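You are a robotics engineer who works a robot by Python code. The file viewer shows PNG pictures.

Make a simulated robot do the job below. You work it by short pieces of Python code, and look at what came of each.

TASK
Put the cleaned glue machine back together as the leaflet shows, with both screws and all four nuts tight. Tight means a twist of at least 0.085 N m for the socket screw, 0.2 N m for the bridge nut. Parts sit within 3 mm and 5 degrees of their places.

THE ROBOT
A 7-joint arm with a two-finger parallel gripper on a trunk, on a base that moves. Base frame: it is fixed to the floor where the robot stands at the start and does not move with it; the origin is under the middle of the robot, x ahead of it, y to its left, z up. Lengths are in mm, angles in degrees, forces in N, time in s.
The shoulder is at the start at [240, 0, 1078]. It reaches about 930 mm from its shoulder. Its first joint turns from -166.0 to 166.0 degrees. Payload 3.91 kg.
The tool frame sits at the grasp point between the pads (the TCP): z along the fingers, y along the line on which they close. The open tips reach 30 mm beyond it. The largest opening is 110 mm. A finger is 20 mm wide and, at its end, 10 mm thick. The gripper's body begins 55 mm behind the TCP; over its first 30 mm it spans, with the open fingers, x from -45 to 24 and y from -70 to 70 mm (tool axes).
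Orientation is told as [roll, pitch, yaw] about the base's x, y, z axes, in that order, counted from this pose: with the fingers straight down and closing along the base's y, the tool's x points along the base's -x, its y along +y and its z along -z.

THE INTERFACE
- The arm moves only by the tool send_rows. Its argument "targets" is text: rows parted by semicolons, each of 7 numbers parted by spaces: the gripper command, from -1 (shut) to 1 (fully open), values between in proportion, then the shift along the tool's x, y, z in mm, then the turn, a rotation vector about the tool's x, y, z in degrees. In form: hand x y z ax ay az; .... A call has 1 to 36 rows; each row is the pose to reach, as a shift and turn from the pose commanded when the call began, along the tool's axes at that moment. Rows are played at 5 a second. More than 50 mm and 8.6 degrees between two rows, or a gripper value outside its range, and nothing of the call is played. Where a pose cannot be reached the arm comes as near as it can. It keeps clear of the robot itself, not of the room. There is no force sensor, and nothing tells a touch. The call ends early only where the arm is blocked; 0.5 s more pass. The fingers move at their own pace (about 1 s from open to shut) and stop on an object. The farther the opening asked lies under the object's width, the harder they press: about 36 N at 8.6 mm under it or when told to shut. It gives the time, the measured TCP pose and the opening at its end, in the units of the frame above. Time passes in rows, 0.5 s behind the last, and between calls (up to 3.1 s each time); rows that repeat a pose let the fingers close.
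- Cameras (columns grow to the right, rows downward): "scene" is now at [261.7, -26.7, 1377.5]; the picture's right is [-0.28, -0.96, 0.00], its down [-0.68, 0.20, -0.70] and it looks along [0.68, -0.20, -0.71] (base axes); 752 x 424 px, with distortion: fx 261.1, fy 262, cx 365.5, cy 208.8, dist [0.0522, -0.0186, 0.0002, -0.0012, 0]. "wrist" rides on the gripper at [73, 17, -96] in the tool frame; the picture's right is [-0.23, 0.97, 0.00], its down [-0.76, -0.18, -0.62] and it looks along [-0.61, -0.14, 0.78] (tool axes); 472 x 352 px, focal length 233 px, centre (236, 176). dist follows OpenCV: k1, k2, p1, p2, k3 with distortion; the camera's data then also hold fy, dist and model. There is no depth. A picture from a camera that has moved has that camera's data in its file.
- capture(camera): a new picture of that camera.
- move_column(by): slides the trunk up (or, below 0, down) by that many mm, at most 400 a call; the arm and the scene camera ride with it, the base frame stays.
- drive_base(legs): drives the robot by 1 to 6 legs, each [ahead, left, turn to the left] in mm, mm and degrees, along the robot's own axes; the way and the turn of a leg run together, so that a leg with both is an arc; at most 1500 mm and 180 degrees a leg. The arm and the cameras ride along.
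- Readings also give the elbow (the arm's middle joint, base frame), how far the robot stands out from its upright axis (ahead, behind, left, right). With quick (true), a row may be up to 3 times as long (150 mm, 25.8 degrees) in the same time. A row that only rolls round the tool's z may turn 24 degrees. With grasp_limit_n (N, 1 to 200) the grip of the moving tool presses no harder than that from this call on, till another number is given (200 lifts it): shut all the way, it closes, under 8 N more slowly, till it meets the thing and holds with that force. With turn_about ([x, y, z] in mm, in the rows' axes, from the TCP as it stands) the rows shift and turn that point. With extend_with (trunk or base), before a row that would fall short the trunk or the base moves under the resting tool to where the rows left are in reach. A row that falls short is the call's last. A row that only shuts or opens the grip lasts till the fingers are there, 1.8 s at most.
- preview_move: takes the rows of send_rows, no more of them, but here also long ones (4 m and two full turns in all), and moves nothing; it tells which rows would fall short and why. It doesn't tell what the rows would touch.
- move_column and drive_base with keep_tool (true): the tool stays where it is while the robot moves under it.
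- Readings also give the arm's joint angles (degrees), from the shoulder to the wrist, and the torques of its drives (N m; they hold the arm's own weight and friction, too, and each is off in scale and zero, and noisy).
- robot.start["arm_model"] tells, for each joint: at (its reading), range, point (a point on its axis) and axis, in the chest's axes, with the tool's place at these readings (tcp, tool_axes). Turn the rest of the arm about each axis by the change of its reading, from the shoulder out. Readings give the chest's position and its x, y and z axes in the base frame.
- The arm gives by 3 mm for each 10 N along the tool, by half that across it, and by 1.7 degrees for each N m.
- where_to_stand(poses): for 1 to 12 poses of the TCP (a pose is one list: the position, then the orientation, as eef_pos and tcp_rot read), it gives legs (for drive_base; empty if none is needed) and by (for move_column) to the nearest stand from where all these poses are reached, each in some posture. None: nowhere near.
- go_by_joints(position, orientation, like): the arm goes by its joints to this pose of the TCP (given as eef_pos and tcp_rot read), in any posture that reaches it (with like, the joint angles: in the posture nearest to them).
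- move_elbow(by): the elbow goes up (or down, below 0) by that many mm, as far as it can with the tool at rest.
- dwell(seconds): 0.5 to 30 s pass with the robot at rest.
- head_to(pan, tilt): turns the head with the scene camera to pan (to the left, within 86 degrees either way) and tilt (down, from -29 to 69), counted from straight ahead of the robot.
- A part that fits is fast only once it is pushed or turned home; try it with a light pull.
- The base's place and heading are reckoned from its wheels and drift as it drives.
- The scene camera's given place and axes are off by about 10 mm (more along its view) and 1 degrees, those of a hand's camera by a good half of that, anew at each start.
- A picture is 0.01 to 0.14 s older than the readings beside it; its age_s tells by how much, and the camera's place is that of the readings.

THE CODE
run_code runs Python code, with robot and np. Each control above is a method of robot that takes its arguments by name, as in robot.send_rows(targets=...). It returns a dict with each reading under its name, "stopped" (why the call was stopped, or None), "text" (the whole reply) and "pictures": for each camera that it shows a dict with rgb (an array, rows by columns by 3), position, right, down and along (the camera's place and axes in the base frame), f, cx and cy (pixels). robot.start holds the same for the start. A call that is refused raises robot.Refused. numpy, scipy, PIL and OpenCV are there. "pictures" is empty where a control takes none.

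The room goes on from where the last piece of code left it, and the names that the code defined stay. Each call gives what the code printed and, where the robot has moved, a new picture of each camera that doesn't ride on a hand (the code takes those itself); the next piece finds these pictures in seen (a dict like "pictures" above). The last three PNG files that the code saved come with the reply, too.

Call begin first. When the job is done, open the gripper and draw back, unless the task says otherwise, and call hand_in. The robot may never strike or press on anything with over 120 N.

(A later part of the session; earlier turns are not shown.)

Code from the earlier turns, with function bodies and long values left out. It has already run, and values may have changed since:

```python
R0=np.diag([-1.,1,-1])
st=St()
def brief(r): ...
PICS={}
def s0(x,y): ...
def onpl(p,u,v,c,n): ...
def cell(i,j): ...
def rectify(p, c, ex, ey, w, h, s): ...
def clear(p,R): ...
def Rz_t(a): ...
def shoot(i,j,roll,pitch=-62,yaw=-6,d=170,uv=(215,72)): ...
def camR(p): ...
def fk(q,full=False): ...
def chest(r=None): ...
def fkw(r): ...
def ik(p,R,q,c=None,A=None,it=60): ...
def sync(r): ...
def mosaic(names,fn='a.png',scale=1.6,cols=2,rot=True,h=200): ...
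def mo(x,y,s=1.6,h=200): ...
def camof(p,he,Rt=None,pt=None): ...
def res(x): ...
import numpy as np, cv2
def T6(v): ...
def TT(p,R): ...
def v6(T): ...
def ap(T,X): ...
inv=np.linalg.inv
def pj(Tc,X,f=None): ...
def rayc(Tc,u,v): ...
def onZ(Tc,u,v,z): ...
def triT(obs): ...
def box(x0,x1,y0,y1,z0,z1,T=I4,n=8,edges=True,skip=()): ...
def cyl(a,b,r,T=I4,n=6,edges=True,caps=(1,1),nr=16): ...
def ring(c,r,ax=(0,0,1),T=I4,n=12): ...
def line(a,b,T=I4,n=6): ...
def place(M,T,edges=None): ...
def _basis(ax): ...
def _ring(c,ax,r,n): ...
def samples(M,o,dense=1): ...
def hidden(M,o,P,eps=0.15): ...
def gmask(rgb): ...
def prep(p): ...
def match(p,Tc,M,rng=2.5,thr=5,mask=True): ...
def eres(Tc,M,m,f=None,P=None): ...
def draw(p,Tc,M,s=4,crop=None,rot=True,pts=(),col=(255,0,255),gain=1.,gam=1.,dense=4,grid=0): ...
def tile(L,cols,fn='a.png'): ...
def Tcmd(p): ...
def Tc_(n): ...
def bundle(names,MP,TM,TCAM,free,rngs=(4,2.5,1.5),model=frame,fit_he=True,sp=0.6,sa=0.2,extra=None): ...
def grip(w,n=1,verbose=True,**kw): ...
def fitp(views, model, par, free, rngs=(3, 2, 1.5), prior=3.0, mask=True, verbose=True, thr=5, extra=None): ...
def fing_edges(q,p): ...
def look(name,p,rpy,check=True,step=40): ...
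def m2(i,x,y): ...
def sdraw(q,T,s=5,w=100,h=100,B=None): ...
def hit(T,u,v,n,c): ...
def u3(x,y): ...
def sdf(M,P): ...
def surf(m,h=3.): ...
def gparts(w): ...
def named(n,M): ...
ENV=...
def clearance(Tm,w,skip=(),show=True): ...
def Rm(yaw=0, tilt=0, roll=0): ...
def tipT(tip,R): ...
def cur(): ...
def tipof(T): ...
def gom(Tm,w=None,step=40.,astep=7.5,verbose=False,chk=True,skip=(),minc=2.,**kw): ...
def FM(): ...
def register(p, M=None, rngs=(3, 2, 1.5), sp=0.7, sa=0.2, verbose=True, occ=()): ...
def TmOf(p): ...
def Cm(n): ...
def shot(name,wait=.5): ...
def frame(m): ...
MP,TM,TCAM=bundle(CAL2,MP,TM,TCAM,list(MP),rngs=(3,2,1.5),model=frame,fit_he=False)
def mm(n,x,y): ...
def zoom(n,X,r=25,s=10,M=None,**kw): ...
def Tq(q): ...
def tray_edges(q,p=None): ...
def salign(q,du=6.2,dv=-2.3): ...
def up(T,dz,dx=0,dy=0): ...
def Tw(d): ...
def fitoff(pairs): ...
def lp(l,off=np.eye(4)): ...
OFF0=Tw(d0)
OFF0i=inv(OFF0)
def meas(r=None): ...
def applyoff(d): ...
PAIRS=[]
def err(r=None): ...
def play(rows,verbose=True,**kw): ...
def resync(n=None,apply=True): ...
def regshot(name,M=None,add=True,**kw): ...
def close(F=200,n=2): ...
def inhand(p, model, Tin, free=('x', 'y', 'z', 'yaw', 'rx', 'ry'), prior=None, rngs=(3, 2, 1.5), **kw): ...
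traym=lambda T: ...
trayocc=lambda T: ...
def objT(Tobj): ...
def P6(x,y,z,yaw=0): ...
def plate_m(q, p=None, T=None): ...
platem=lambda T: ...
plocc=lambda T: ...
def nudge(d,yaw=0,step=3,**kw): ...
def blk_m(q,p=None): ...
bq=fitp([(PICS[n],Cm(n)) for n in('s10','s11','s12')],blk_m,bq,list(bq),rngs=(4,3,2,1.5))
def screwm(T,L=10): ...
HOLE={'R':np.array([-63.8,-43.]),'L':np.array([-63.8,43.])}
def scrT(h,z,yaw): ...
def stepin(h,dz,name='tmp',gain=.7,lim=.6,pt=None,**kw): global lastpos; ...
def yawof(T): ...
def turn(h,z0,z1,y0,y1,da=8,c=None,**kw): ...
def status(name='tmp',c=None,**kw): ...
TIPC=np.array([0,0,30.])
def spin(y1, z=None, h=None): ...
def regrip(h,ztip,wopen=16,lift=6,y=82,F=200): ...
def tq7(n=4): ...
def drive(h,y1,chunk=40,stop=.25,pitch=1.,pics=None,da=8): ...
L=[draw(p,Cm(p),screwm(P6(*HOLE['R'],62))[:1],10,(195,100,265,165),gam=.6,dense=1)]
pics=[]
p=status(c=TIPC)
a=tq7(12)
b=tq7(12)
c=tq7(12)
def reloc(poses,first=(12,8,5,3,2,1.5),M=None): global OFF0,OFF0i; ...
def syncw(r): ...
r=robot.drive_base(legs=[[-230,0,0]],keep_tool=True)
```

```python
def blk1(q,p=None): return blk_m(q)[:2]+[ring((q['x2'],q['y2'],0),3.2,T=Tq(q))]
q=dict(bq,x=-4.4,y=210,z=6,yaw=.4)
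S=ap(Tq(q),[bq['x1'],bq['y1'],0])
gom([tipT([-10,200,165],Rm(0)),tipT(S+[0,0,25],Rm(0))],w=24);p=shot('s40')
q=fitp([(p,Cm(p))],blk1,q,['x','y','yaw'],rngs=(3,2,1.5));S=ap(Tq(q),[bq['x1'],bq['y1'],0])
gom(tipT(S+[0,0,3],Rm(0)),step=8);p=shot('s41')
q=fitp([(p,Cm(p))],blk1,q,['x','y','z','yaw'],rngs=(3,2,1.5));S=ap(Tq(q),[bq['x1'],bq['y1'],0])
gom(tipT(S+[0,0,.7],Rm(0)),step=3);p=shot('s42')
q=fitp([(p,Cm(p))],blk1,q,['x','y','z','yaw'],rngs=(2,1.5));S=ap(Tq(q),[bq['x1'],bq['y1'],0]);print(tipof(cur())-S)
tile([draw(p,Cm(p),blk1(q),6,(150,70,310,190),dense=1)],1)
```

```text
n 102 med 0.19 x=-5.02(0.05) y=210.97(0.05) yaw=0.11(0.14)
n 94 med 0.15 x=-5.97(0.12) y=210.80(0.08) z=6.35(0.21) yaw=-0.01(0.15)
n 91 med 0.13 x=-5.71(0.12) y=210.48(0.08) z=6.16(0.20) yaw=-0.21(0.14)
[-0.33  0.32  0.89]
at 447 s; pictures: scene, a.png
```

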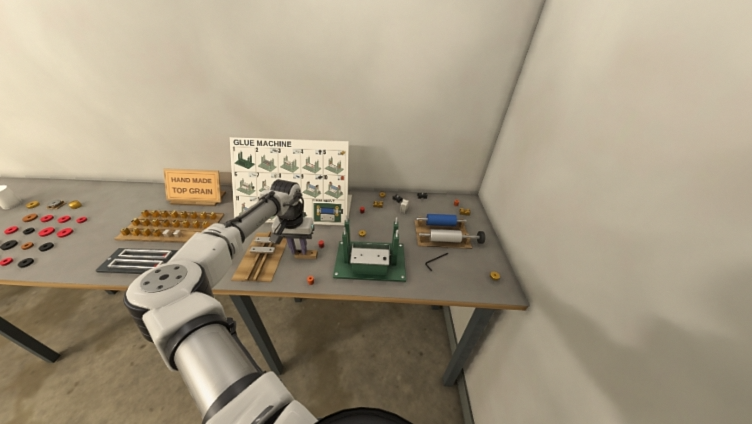

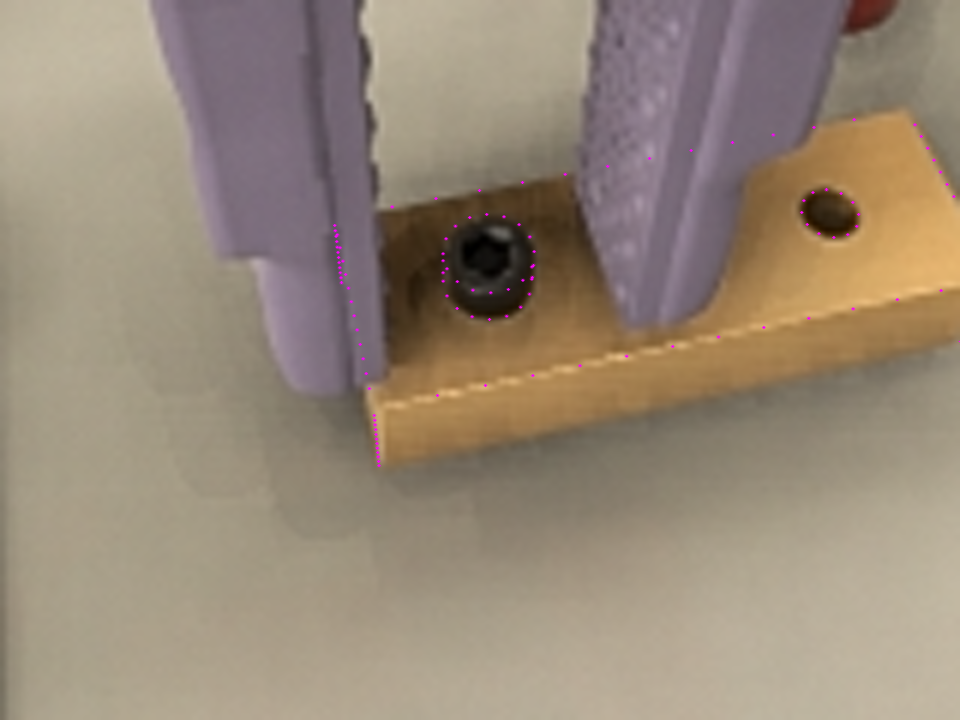

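```python
nudge([0,-.2,-.2]);close(200,3)
Tin=np.eye(4);Tin[:3,:3]=R0;Tin[:3,3]=[0.2,0,30.7]
gom(up(cur(),25),step=4);p=shot('s43');print(st.last['opening'])
HOLE['L']=np.array([-63.65,43.0])
gom([up(cur(),135),scrT(HOLE['L'],165,85)])
gom(scrT(HOLE['L'],85,85),step=25);p=regshot('s44');print(ap(p['Tm'],Tin[:3,3]),brief(st.last))
T1=Tin.copy();T1[:3,3]=[.95,0,30.5]
tile([draw(PICS[n],TCAM,screwm(T1,8),10,(200,100,260,165),dense=1,gam=.6) for n in('s26','s44','s43')],3)
```

```text
closed 8.1 err [ 0.88 -0.59 -0.57 -0.11  0.15  0.  ]
8.1
reg n 191 med 0.18 dtip [ 0.53 -0.44  0.17] drot [ 0.11 -0.06  0.02] sd [0.21 0.09 0.15]
[-63.12  42.56  85.17] t=456 pos=[737.5, -70.4, 925.8] rot=[-0.1, -0.1, 80.2] open=8.1 J=[-51.2, 103.9, 100.9, 101.4, -101.7, -76.9, -127.7] stopped=None
at 456 s; pictures: scene, a.png
```

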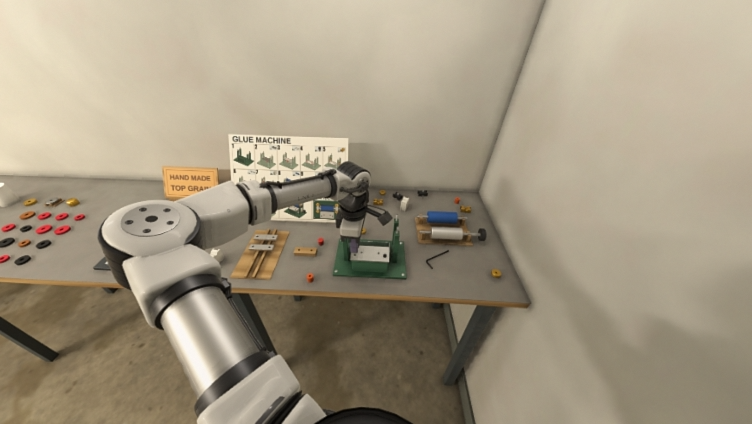

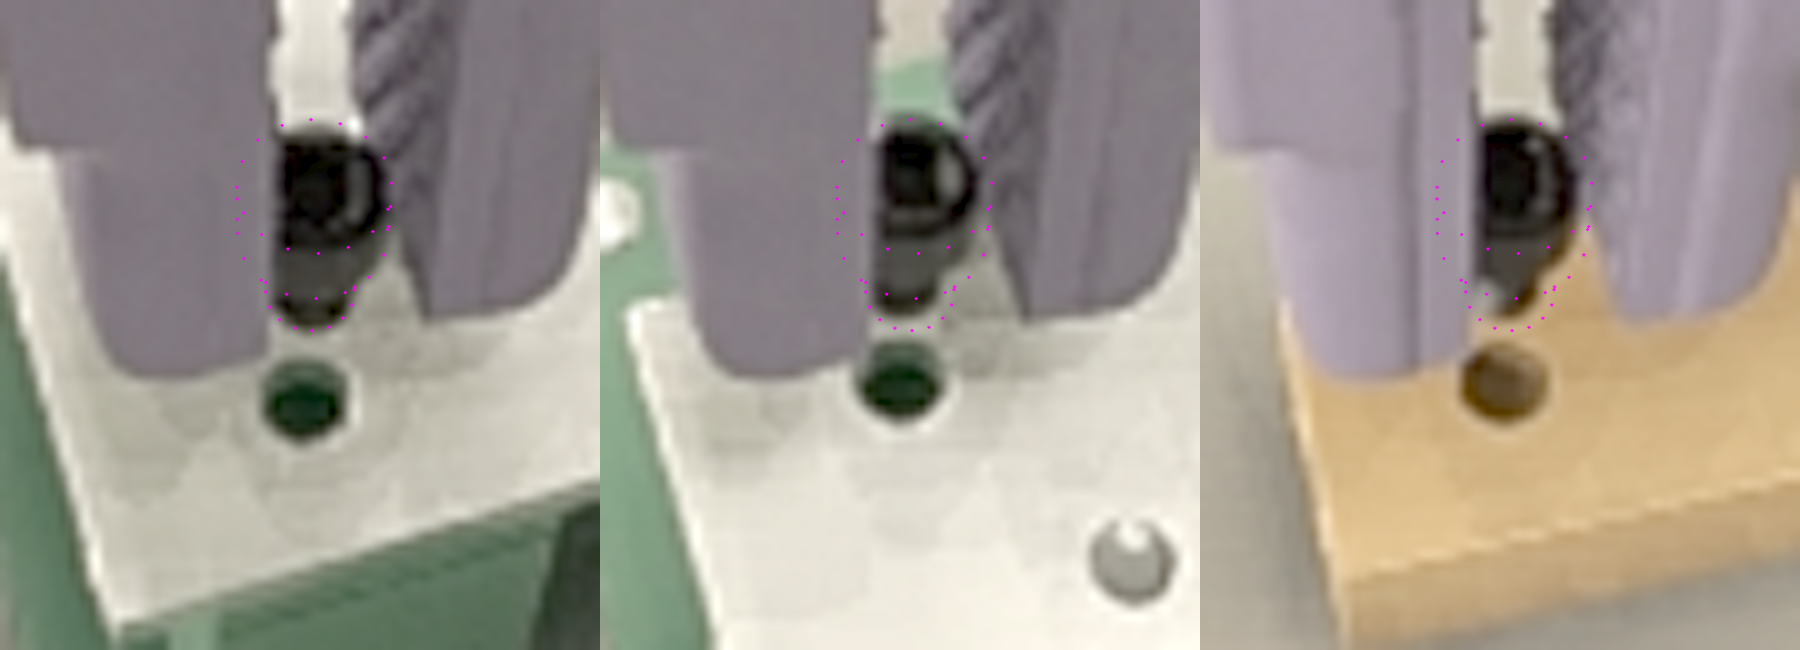

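```python
Tin[:3,3]=[0,.15,30.6];lastpos=ap(p['Tm'],Tin[:3,3]);L=[]
for i,(dz,g) in enumerate(((-9,.8),(-4,.5),(-2.5,.3),(-2,0),(-1.7,0),(-1.3,0),(-1,0))):
    p=stepin(HOLE['L'],dz,'s5%d'%i,gain=g);L.append(draw(p,Cm(p),None,8,(200,105,255,160),gam=.7))
    if lastpos[2]-ap(cur(),Tin[:3,3])[2]>1.2: break
tile(L,4)
```

```text
act [-63.33  42.63  76.2 ] cmd [-64.1   43.39  76.1 ] tq [-0.54, 13.43, -10.09, -1.37, -0.14, 0.01, 0.07]
act [-63.67  43.63  72.63] cmd [-64.26  43.58  72.1 ] tq [-0.49, 13.28, -10.2, -1.36, -0.14, 0.01, 0.0]
act [-63.72  43.49  69.35] cmd [-64.25  43.39  69.6 ] tq [-0.46, 13.27, -10.19, -1.47, -0.08, -0.05, 0.02]
act [-63.73  43.63  68.43] cmd [-64.25  43.39  67.6 ] tq [-0.51, 13.29, -10.12, -1.6, -0.07, -0.04, 0.03]
act [-63.51  42.95  66.51] cmd [-64.25  43.39  65.9 ] tq [-0.9, 13.19, -9.36, -1.21, 0.02, -0.27, 0.05]
act [-63.52  43.02  66.51] cmd [-64.25  43.39  64.6 ] tq [-0.69, 12.25, -7.97, -1.11, -0.08, -0.01, 0.04]
at 463 s; pictures: scene, a.png
```

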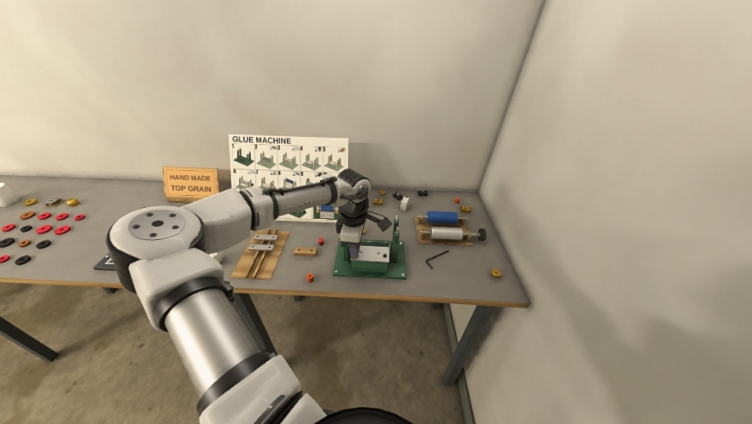

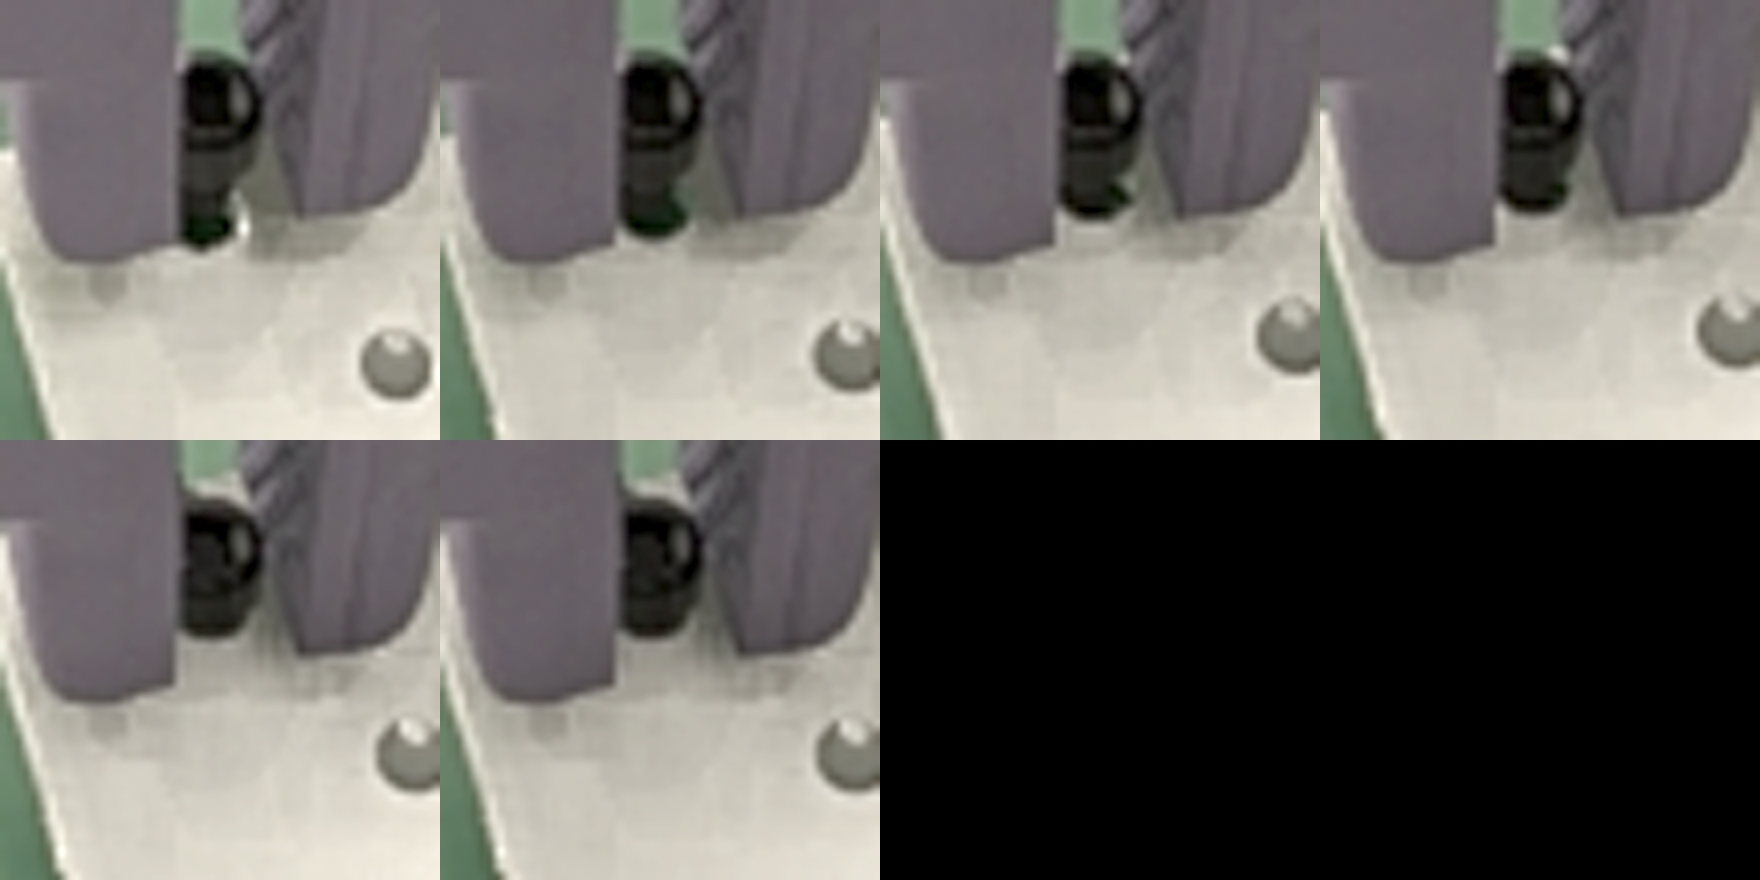

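```python
h=HOLE['L']+[-.4,.1]
turn(h,65.,65.,85,110,da=6);p=status();L=[draw(p,Cm(p),None,10,(200,105,255,160),gam=.6)]
z=65.
for y0 in (110,50,-10,-70,-130):
    turn(h,z,z-.15,y0,y0-60);z-=.15;p=status();L.append(draw(p,Cm(p),None,10,(200,105,255,160),gam=.6))
    a=ap(p['Tm'],Tin[:3,3])[2]
    if a-z<.7: z=a-1.1
tile(L,3);st.yaw=-190
```

```text
yaw 110.0 (0.01) act [-63.64  42.4   66.7 ] cmd [-64.05  43.1   65.  ] tq [-0.45, 12.08, -8.59, -1.15, -0.41, -0.15, -0.03] J7 -153.2 w 8.5
yaw 50.0 (-0.15) act [-64.06  42.72  65.82] cmd [-64.05  43.1   64.85] tq [-0.23, 12.41, -9.02, -0.94, -0.29, -0.02, 0.03] J7 -93.4 w 8.5
yaw -10.0 (-0.11) act [-64.17  43.17  65.69] cmd [-64.05  43.1   64.7 ] tq [-0.11, 12.38, -8.92, -0.62, -0.34, -0.02, 0.04] J7 -33.8 w 8.4
yaw -70.0 (-0.17) act [-63.78  43.27  65.88] cmd [-64.05  43.1   64.55] tq [0.88, 11.91, -9.3, 0.06, -0.77, 0.46, 0.06] J7 25.9 w 8.4
yaw -130.0 (-0.07) act [-63.66  42.86  65.21] cmd [-64.05  43.1   64.4 ] tq [-0.27, 12.13, -8.87, 0.47, -0.9, -0.58, 0.05] J7 86.1 w 8.4
yaw 170.0 (-0.14) act [-63.64  42.86  65.25] cmd [-64.05  43.1   64.25] tq [-0.05, 12.48, -9.34, -0.15, -0.28, 0.0, 0.06] J7 146.1 w 8.4
at 477 s; pictures: scene, a.png
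```

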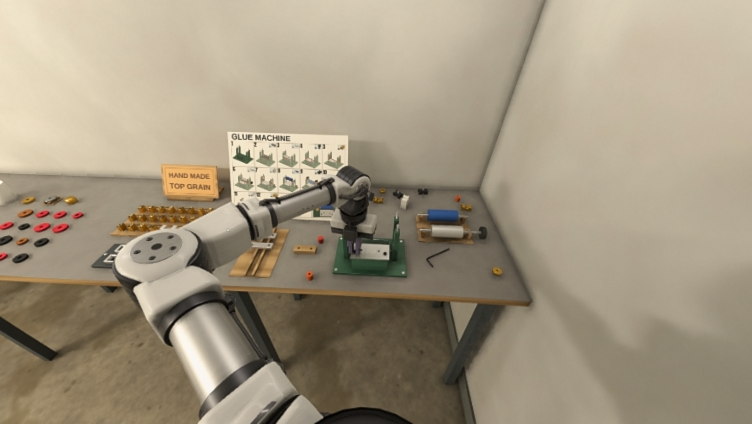

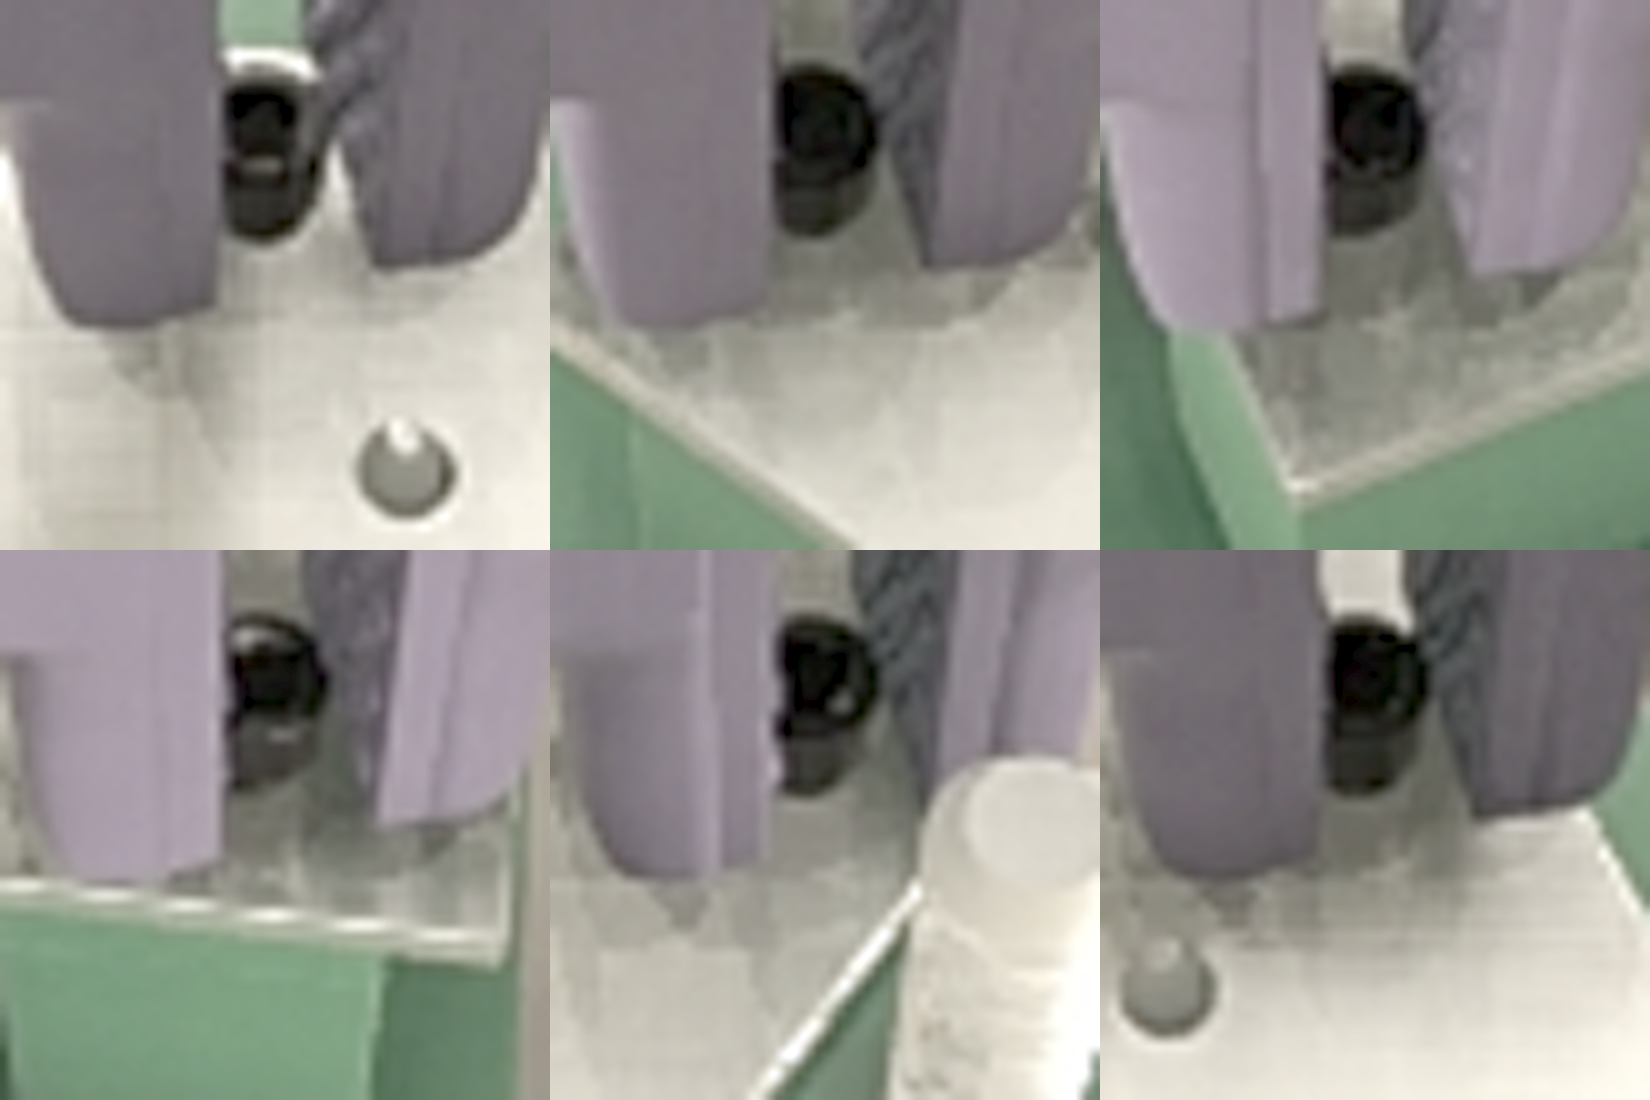

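```python
turn(h,z,z-.05,-190,-205);st.yaw=-205
turn(h,67.2,67.2,-205,-205);p=status();L=[draw(p,Cm(p),None,10,(200,105,255,160),gam=.6)]
turn(h,65.2,65.2,-205,-205);p=status();L+=[draw(p,Cm(p),None,10,(200,105,255,160),gam=.6)]
tile(L,2)
```

```text
yaw 155.0 (-0.23) act [-63.7   42.9   65.32] cmd [-64.05  43.1   67.2 ] tq [-0.46, 14.37, -12.94, -0.53, -0.08, 0.1, 0.02] J7 161.1 w 8.1
yaw 155.0 (-0.23) act [-63.71  42.92  65.26] cmd [-64.05  43.1   65.2 ] tq [-0.29, 13.67, -11.0, -0.5, -0.12, 0.16, 0.04] J7 161.1 w 8.1
at 480 s; pictures: scene, a.png
```

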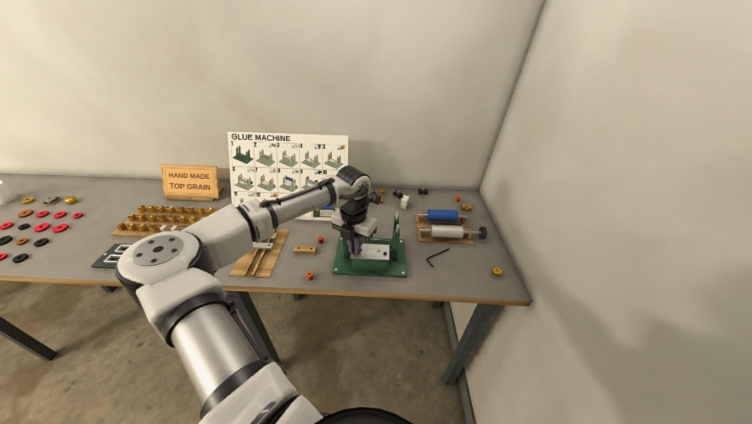

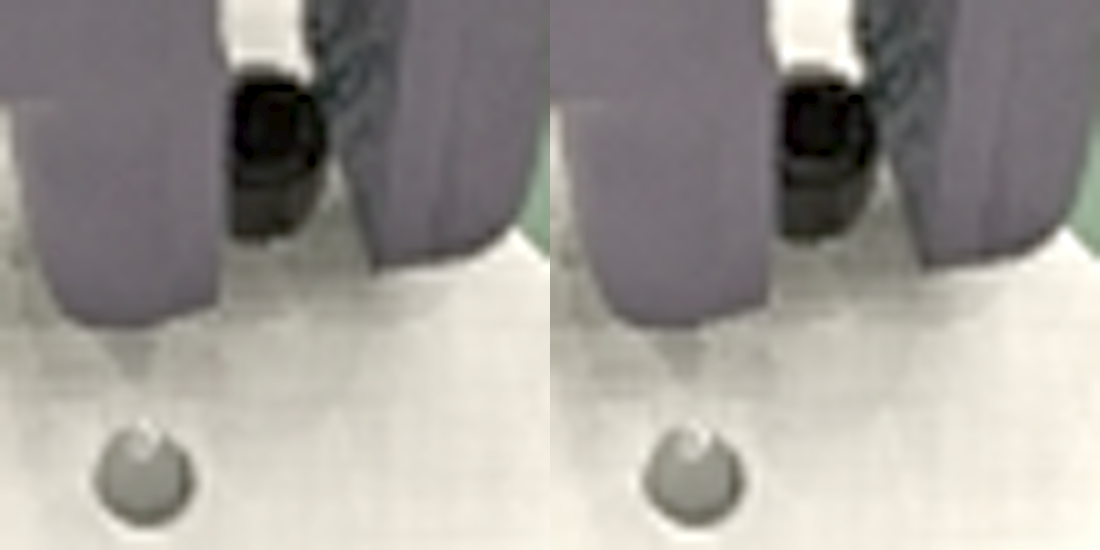

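```python
L=[]
for k,zt in enumerate((63.8,63.6,63.5,63.3)):
    p=regrip(h,zt,y=115);L+=[draw(p,Cm(p),screwm(P6(*HOLE['L'],62))[:1],7,(195,100,265,165),gam=.6,dense=1)]
    close(200,2);t=drive(h,-205,chunk=40 if k<2 else 24,stop=.2,pitch=1 if k<3 else .7);p=status(c=TIPC)
tile(L,4)
```

```text
yaw 115.0 (-0.16) act [-63.66  43.3   64.3 ] cmd [-64.05  43.1   63.8 ] tq [-0.36, 13.17, -9.48, -1.88, -0.1, 0.03, 0.01] J7 -156.0 w 16.3
closed 8.7 err [ 0.79  1.43  0.29 -0.02 -0.11 -0.1 ]
[(75, -0.02, 8.7), (35, 0.03, 8.7), (-5, -0.01, 8.7), (-45, -0.01, 8.7), (-85, 0.09, 8.7), (-125, 0.1, 8.7), (-165, 0.05, 8.7), (-205, -0.01, 8.7)]
yaw 155.0 (0.01) act [-64.09  43.18  63.2 ] cmd [-64.05  43.1   62.91] tq [-0.31, 13.26, -10.44, -0.37, -0.14, 0.11, 0.02] J7 160.9 w 8.7
yaw 115.0 (-0.01) act [-63.8   42.75  64.26] cmd [-64.05  43.1   63.6 ] tq [-0.39, 13.15, -9.68, -1.82, -0.15, 0.03, 0.03] J7 -157.0 w 15.9
closed 8.3 err [ 1.63 -0.43  1.   -0.25 -0.1   0.  ]
[(75, 0.08, 8.2), (35, 0.07, 8.2), (-5, 0.04, 8.2), (-45, 0.01, 8.2), (-85, -0.01, 8.2), (-125, 0.03, 8.2), (-165, 0.01, 8.2), (-205, 0.04, 8.2)]
yaw 155.0 (0.01) act [-63.67  43.07  63.23] cmd [-64.05  43.1   62.71] tq [-1.25, 13.67, -10.39, -0.33, -0.09, 0.14, 0.03] J7 160.9 w 8.2
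yaw 115.0 (-0.23) act [-63.77  42.38  64.04] cmd [-64.05  43.1   63.5 ] tq [-0.46, 13.18, -9.66, -1.92, -0.07, 0.01, 0.07] J7 -156.6 w 16.3
closed 8.4 err [ 0.45 -0.61  1.1  -0.02 -0.11 -0.2 ]
[(91, 0.1, 8.4), (67, 0.02, 8.4), (43, 0.08, 8.3), (19, -0.07, 8.3), (-5, 0.07, 8.3), (-29, 0.08, 8.3), (-53, 0.08, 8.2), (-77, 0.04, 8.2), (-101, 0.02, 8.2), (-125, 0.03, 8.2), (-149, 0.05, 8.2), (-173, 0.05, 8.2), (-197, 0.08, 8.2), (-205, 0.06, 8.2)]
yaw 155.0 (-0.31) act [-63.54  42.84  63.04] cmd [-64.05  43.1   62.61] tq [-0.76, 12.78, -9.68, -0.16, -0.7, -0.89, 0.06] J7 161.4 w 8.2
yaw 115.0 (0.05) act [-63.73  42.83  64.17] cmd [-64.05  43.1   63.3 ] tq [-0.45, 13.24, -9.55, -2.01, -0.06, -0.01, 0.06] J7 -156.6 w 16.2
closed 8.8 err [-0.08  0.4   0.99 -0.15  0.16  0.  ]
[(91, 0.05, 8.8), (67, 0.03, 8.8), (43, 0.06, 8.8), (19, 0.05, 8.8), (-5, 0.02, 8.8), (-29, 0.02, 8.8), (-53, 0.05, 8.8), (-77, 0.03, 8.6), (-101, 0.07, 7.9), (-125, 0.09, 7.9), (-149, 0.02, 7.9), (-173, 0.14, 7.9), (-197, 0.09, 8.0), (-205, 0.11, 8.0)]
yaw 155.0 (0.07) act [-63.72  43.01  63.84] cmd [-64.05  43.1   62.68] tq [-0.35, 13.2, -10.27, -0.47, -0.01, -0.18, 0.08] J7 160.8 w 7.5
at 583 s; pictures: scene, a.png
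```

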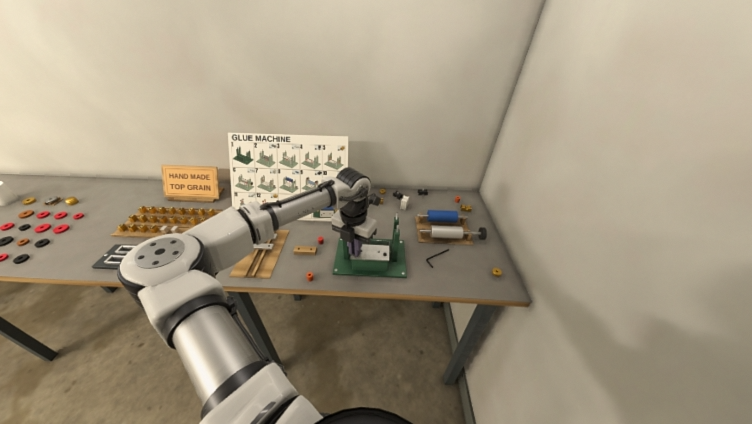

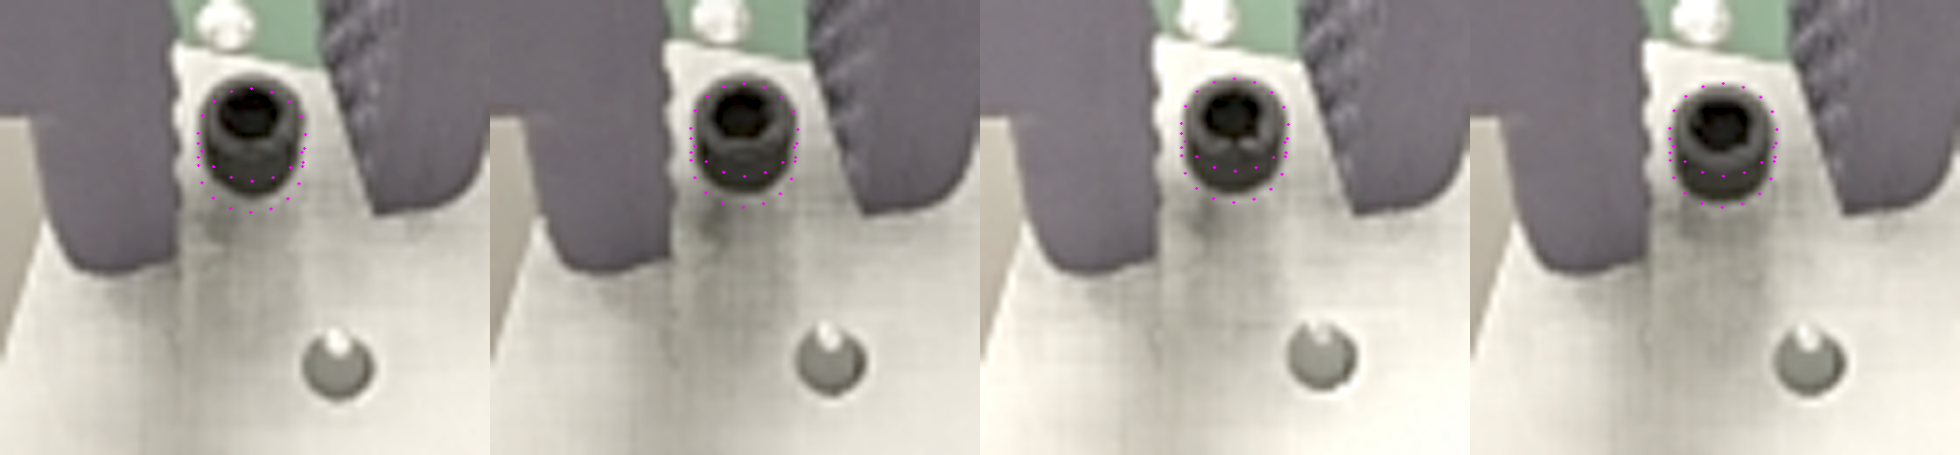

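```python
p=regrip(h,62.4,y=-60);close(200,2);t=drive(h,-180,chunk=24,stop=.25,pitch=0);p=status(c=TIPC)
grip(18,2);turn(h,72,72,st.yaw,st.yaw,c=TIPC)
ENV['screws']=named('screw',[cyl((*HOLE[k],62),(*HOLE[k],68),5) for k in 'LR']+[cyl((-53,y,62),(-53,y,66),2.5) for y in(25,-25)])
def sockets(tag,which='LR'):
    for k in which:
        T=tipT([-119,HOLE[k][1]+17,2],Rm(180));gom(up(T,78));gom(T,step=20);p=regshot(tag+k,add=False,sp=1,sa=.2);gom(up(T,78))
gom(up(cur(),10));sockets('h0')
def ortho(p,c,w,s,z=None,gam=.5,gain=1.):
    n=int(w*s);g=(np.arange(n)+.5)/s-w/2;G=np.zeros((n,n,3));G[...,0]=c[0]-g[:,None];G[...,1]=c[1]-g[None];G[...,2]=c[2]
    uv=pj(Cm(p),G).astype(np.float32);a=cv2.remap((PICS[p] if isinstance(p,str) else p)['rgb'],uv[...,0],uv[...,1],cv2.INTER_CUBIC)
    return np.clip(255*(a/255.)**gam*gain,0,255).astype(np.uint8)
tile([ortho('h0'+k,[*HOLE[k],68],16,40) for k in 'LR'],2)
tile([draw(PICS['h0'+k],Cm('h0'+k),FM(),2,dense=1) for k in 'LR'],2,'b.png')
```

```text
yaw -60.0 (-0.28) act [-63.97  42.79  63.2 ] cmd [-64.05  43.1   62.4 ] tq [-0.38, 13.05, -10.41, -0.72, -0.11, 0.0, 0.06] J7 16.2 w 15.8
closed 8.5 err [ 0.27 -0.05  1.29 -0.06 -0.24 -0.3 ]
[(-84, 0.13, 7.8), (-108, 0.09, 8.5), (-132, 0.0, 8.1), (-156, 0.15, 8.1), (-180, 0.03, 8.5)]
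yaw -180.0 (-0.34) act [-64.43  42.97  64.01] cmd [-64.05  43.1   62.4 ] tq [-0.62, 12.14, -9.11, 0.2, -0.16, 0.16, 0.02] J7 136.1 w 8.5
open 17.6 err [-5.53  0.95  1.25]
reg n 79 med 0.13 dtip [ 0.3  -1.27  1.36] drot [-0.15 -0.02  0.17] sd [0.08 0.12 0.16]
reg n 79 med 0.11 dtip [-0.61 -0.14  1.14] drot [-0.02  0.06  0.06] sd [0.11 0.08 0.2 ]
at 606 s; pictures: scene, a.png, b.png
```

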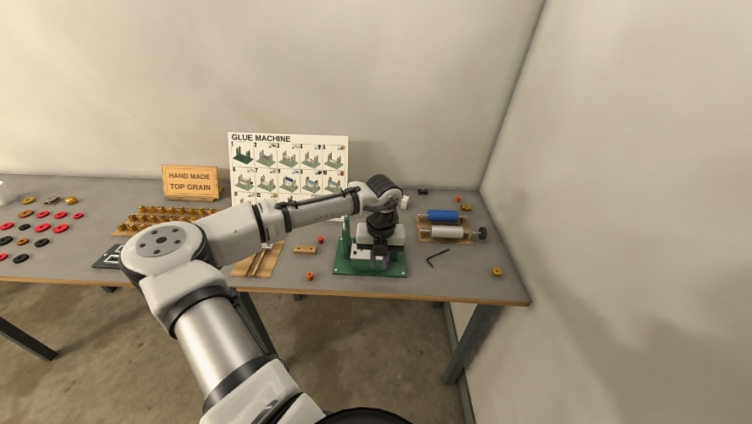

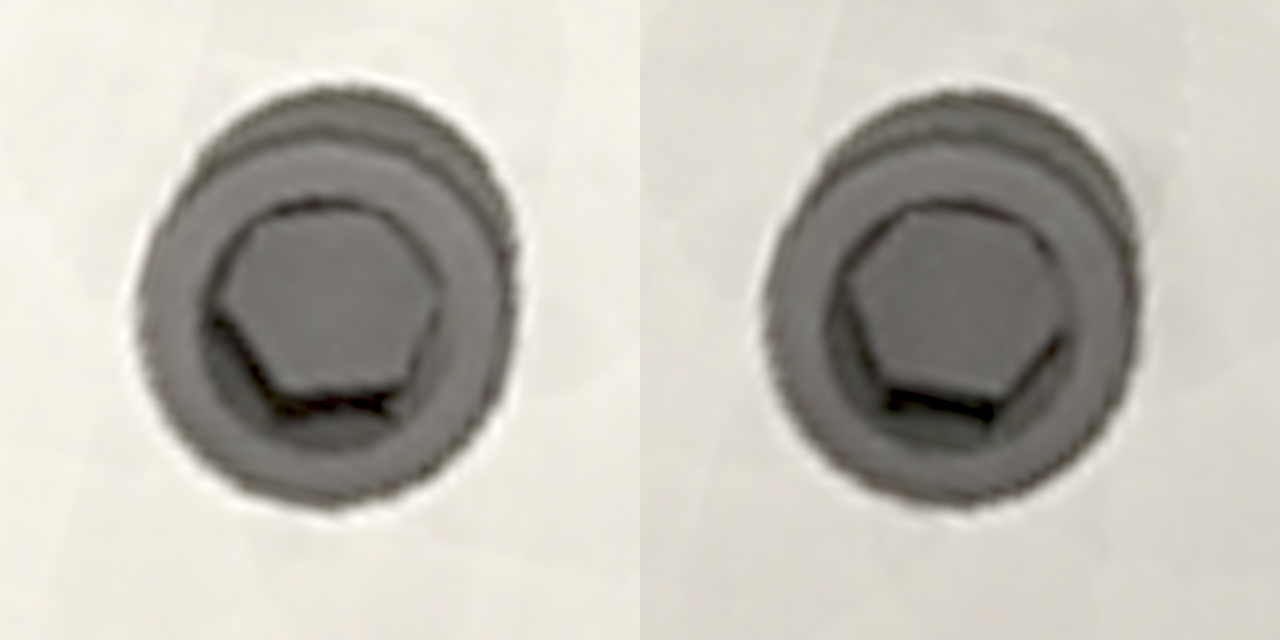

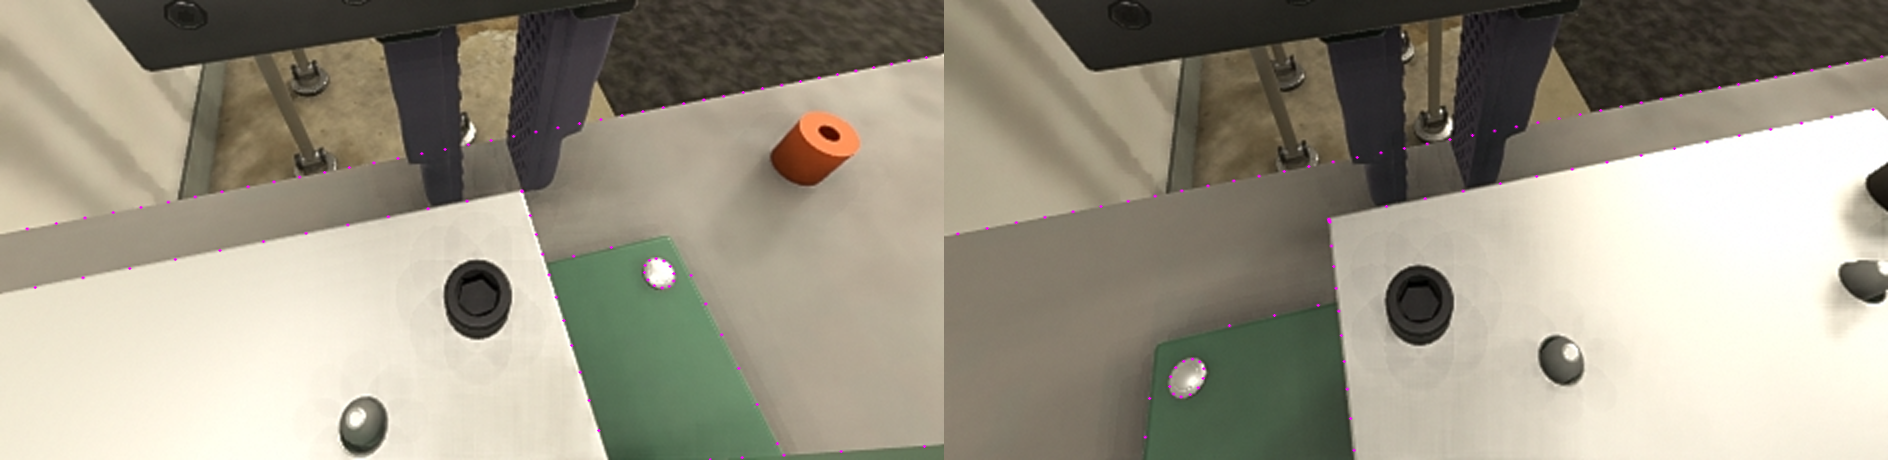

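```python
gom([tipT([-119,-26,180],Rm(180)),tipT([-100,-100,180],Rm(-90)),tipT([-10,-200,170],Rm(0))],w=60)
gom(tipT([10,-215,30],Rm(0)));shot('k0')
gom(tipT([10,-240,25],Rm(-60)));shot('k1')
gom(tipT([25,-200,25],Rm(45)));shot('k2')
tile([draw(PICS[n],Cm(n),None,4,(110,0,360,200),grid=20,gam=.7) for n in('k0','k1','k2')]+[cv2.resize(ortho('k0',[-5,-215,-7.5],120,6.6,gam=.7),(792,792))],2)
```

```text
Traceback (most recent call last):
  File "code75", line 2, in <module>
    gom([tipT([-119,-26,180],Rm(180)),tipT([-100,-100,180],Rm(-90)),tipT([-10,-200,170],Rm(0))],w=60)
    ~~~^^^^^^^^^^^^^^^^^^^^^^^^^^^^^^^^^^^^^^^^^^^^^^^^^^^^^^^^^^^^^^^^^^^^^^^^^^^^^^^^^^^^^^^^^^^^^^
  File "code27", line 61, in gom
    if 'every' not in t: raise RuntimeError(t)
                         ^^^^^^^^^^^^^^^^^^^^^
RuntimeError: would fall short: row 3 (row 3: joint 7 at its end (1 is at the shoulder); short by 63.0 mm and 125.0 degrees; another posture of the arm reaches the last pose; with extend_with the robot looks for a place from which the rows are in reach)
at 606 s; pictures: scene
```

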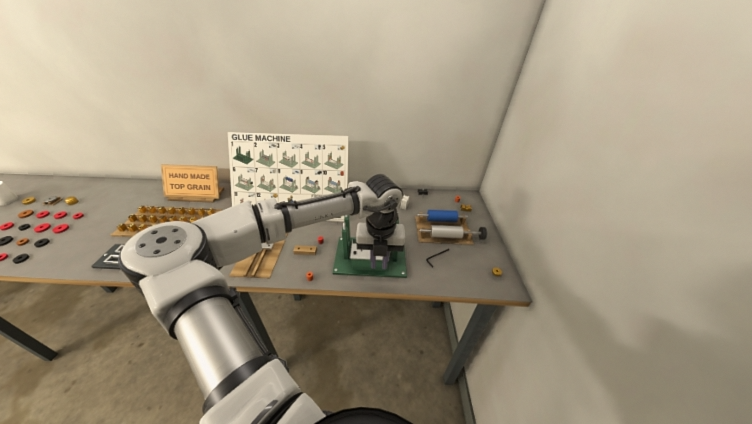

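```python
gom([tipT([-119,-26,180],Rm(180)),tipT([-100,-100,180],Rm(-90))],w=60);gom(tipT([-10,-200,170],Rm(0)))
gom(tipT([10,-215,30],Rm(0)));shot('k0')
gom(tipT([10,-240,25],Rm(-60)));shot('k1')
gom(tipT([15,-200,25],Rm(45)));shot('k2')
tile([draw(PICS[n],Cm(n),None,4,(110,0,360,200),grid=20,gam=.7) for n in('k0','k1','k2')]+[ortho('k0',[-5,-215,-7.5],120,6.6,gam=.7)],2)
```

```text
at 621 s; pictures: scene, a.png
```

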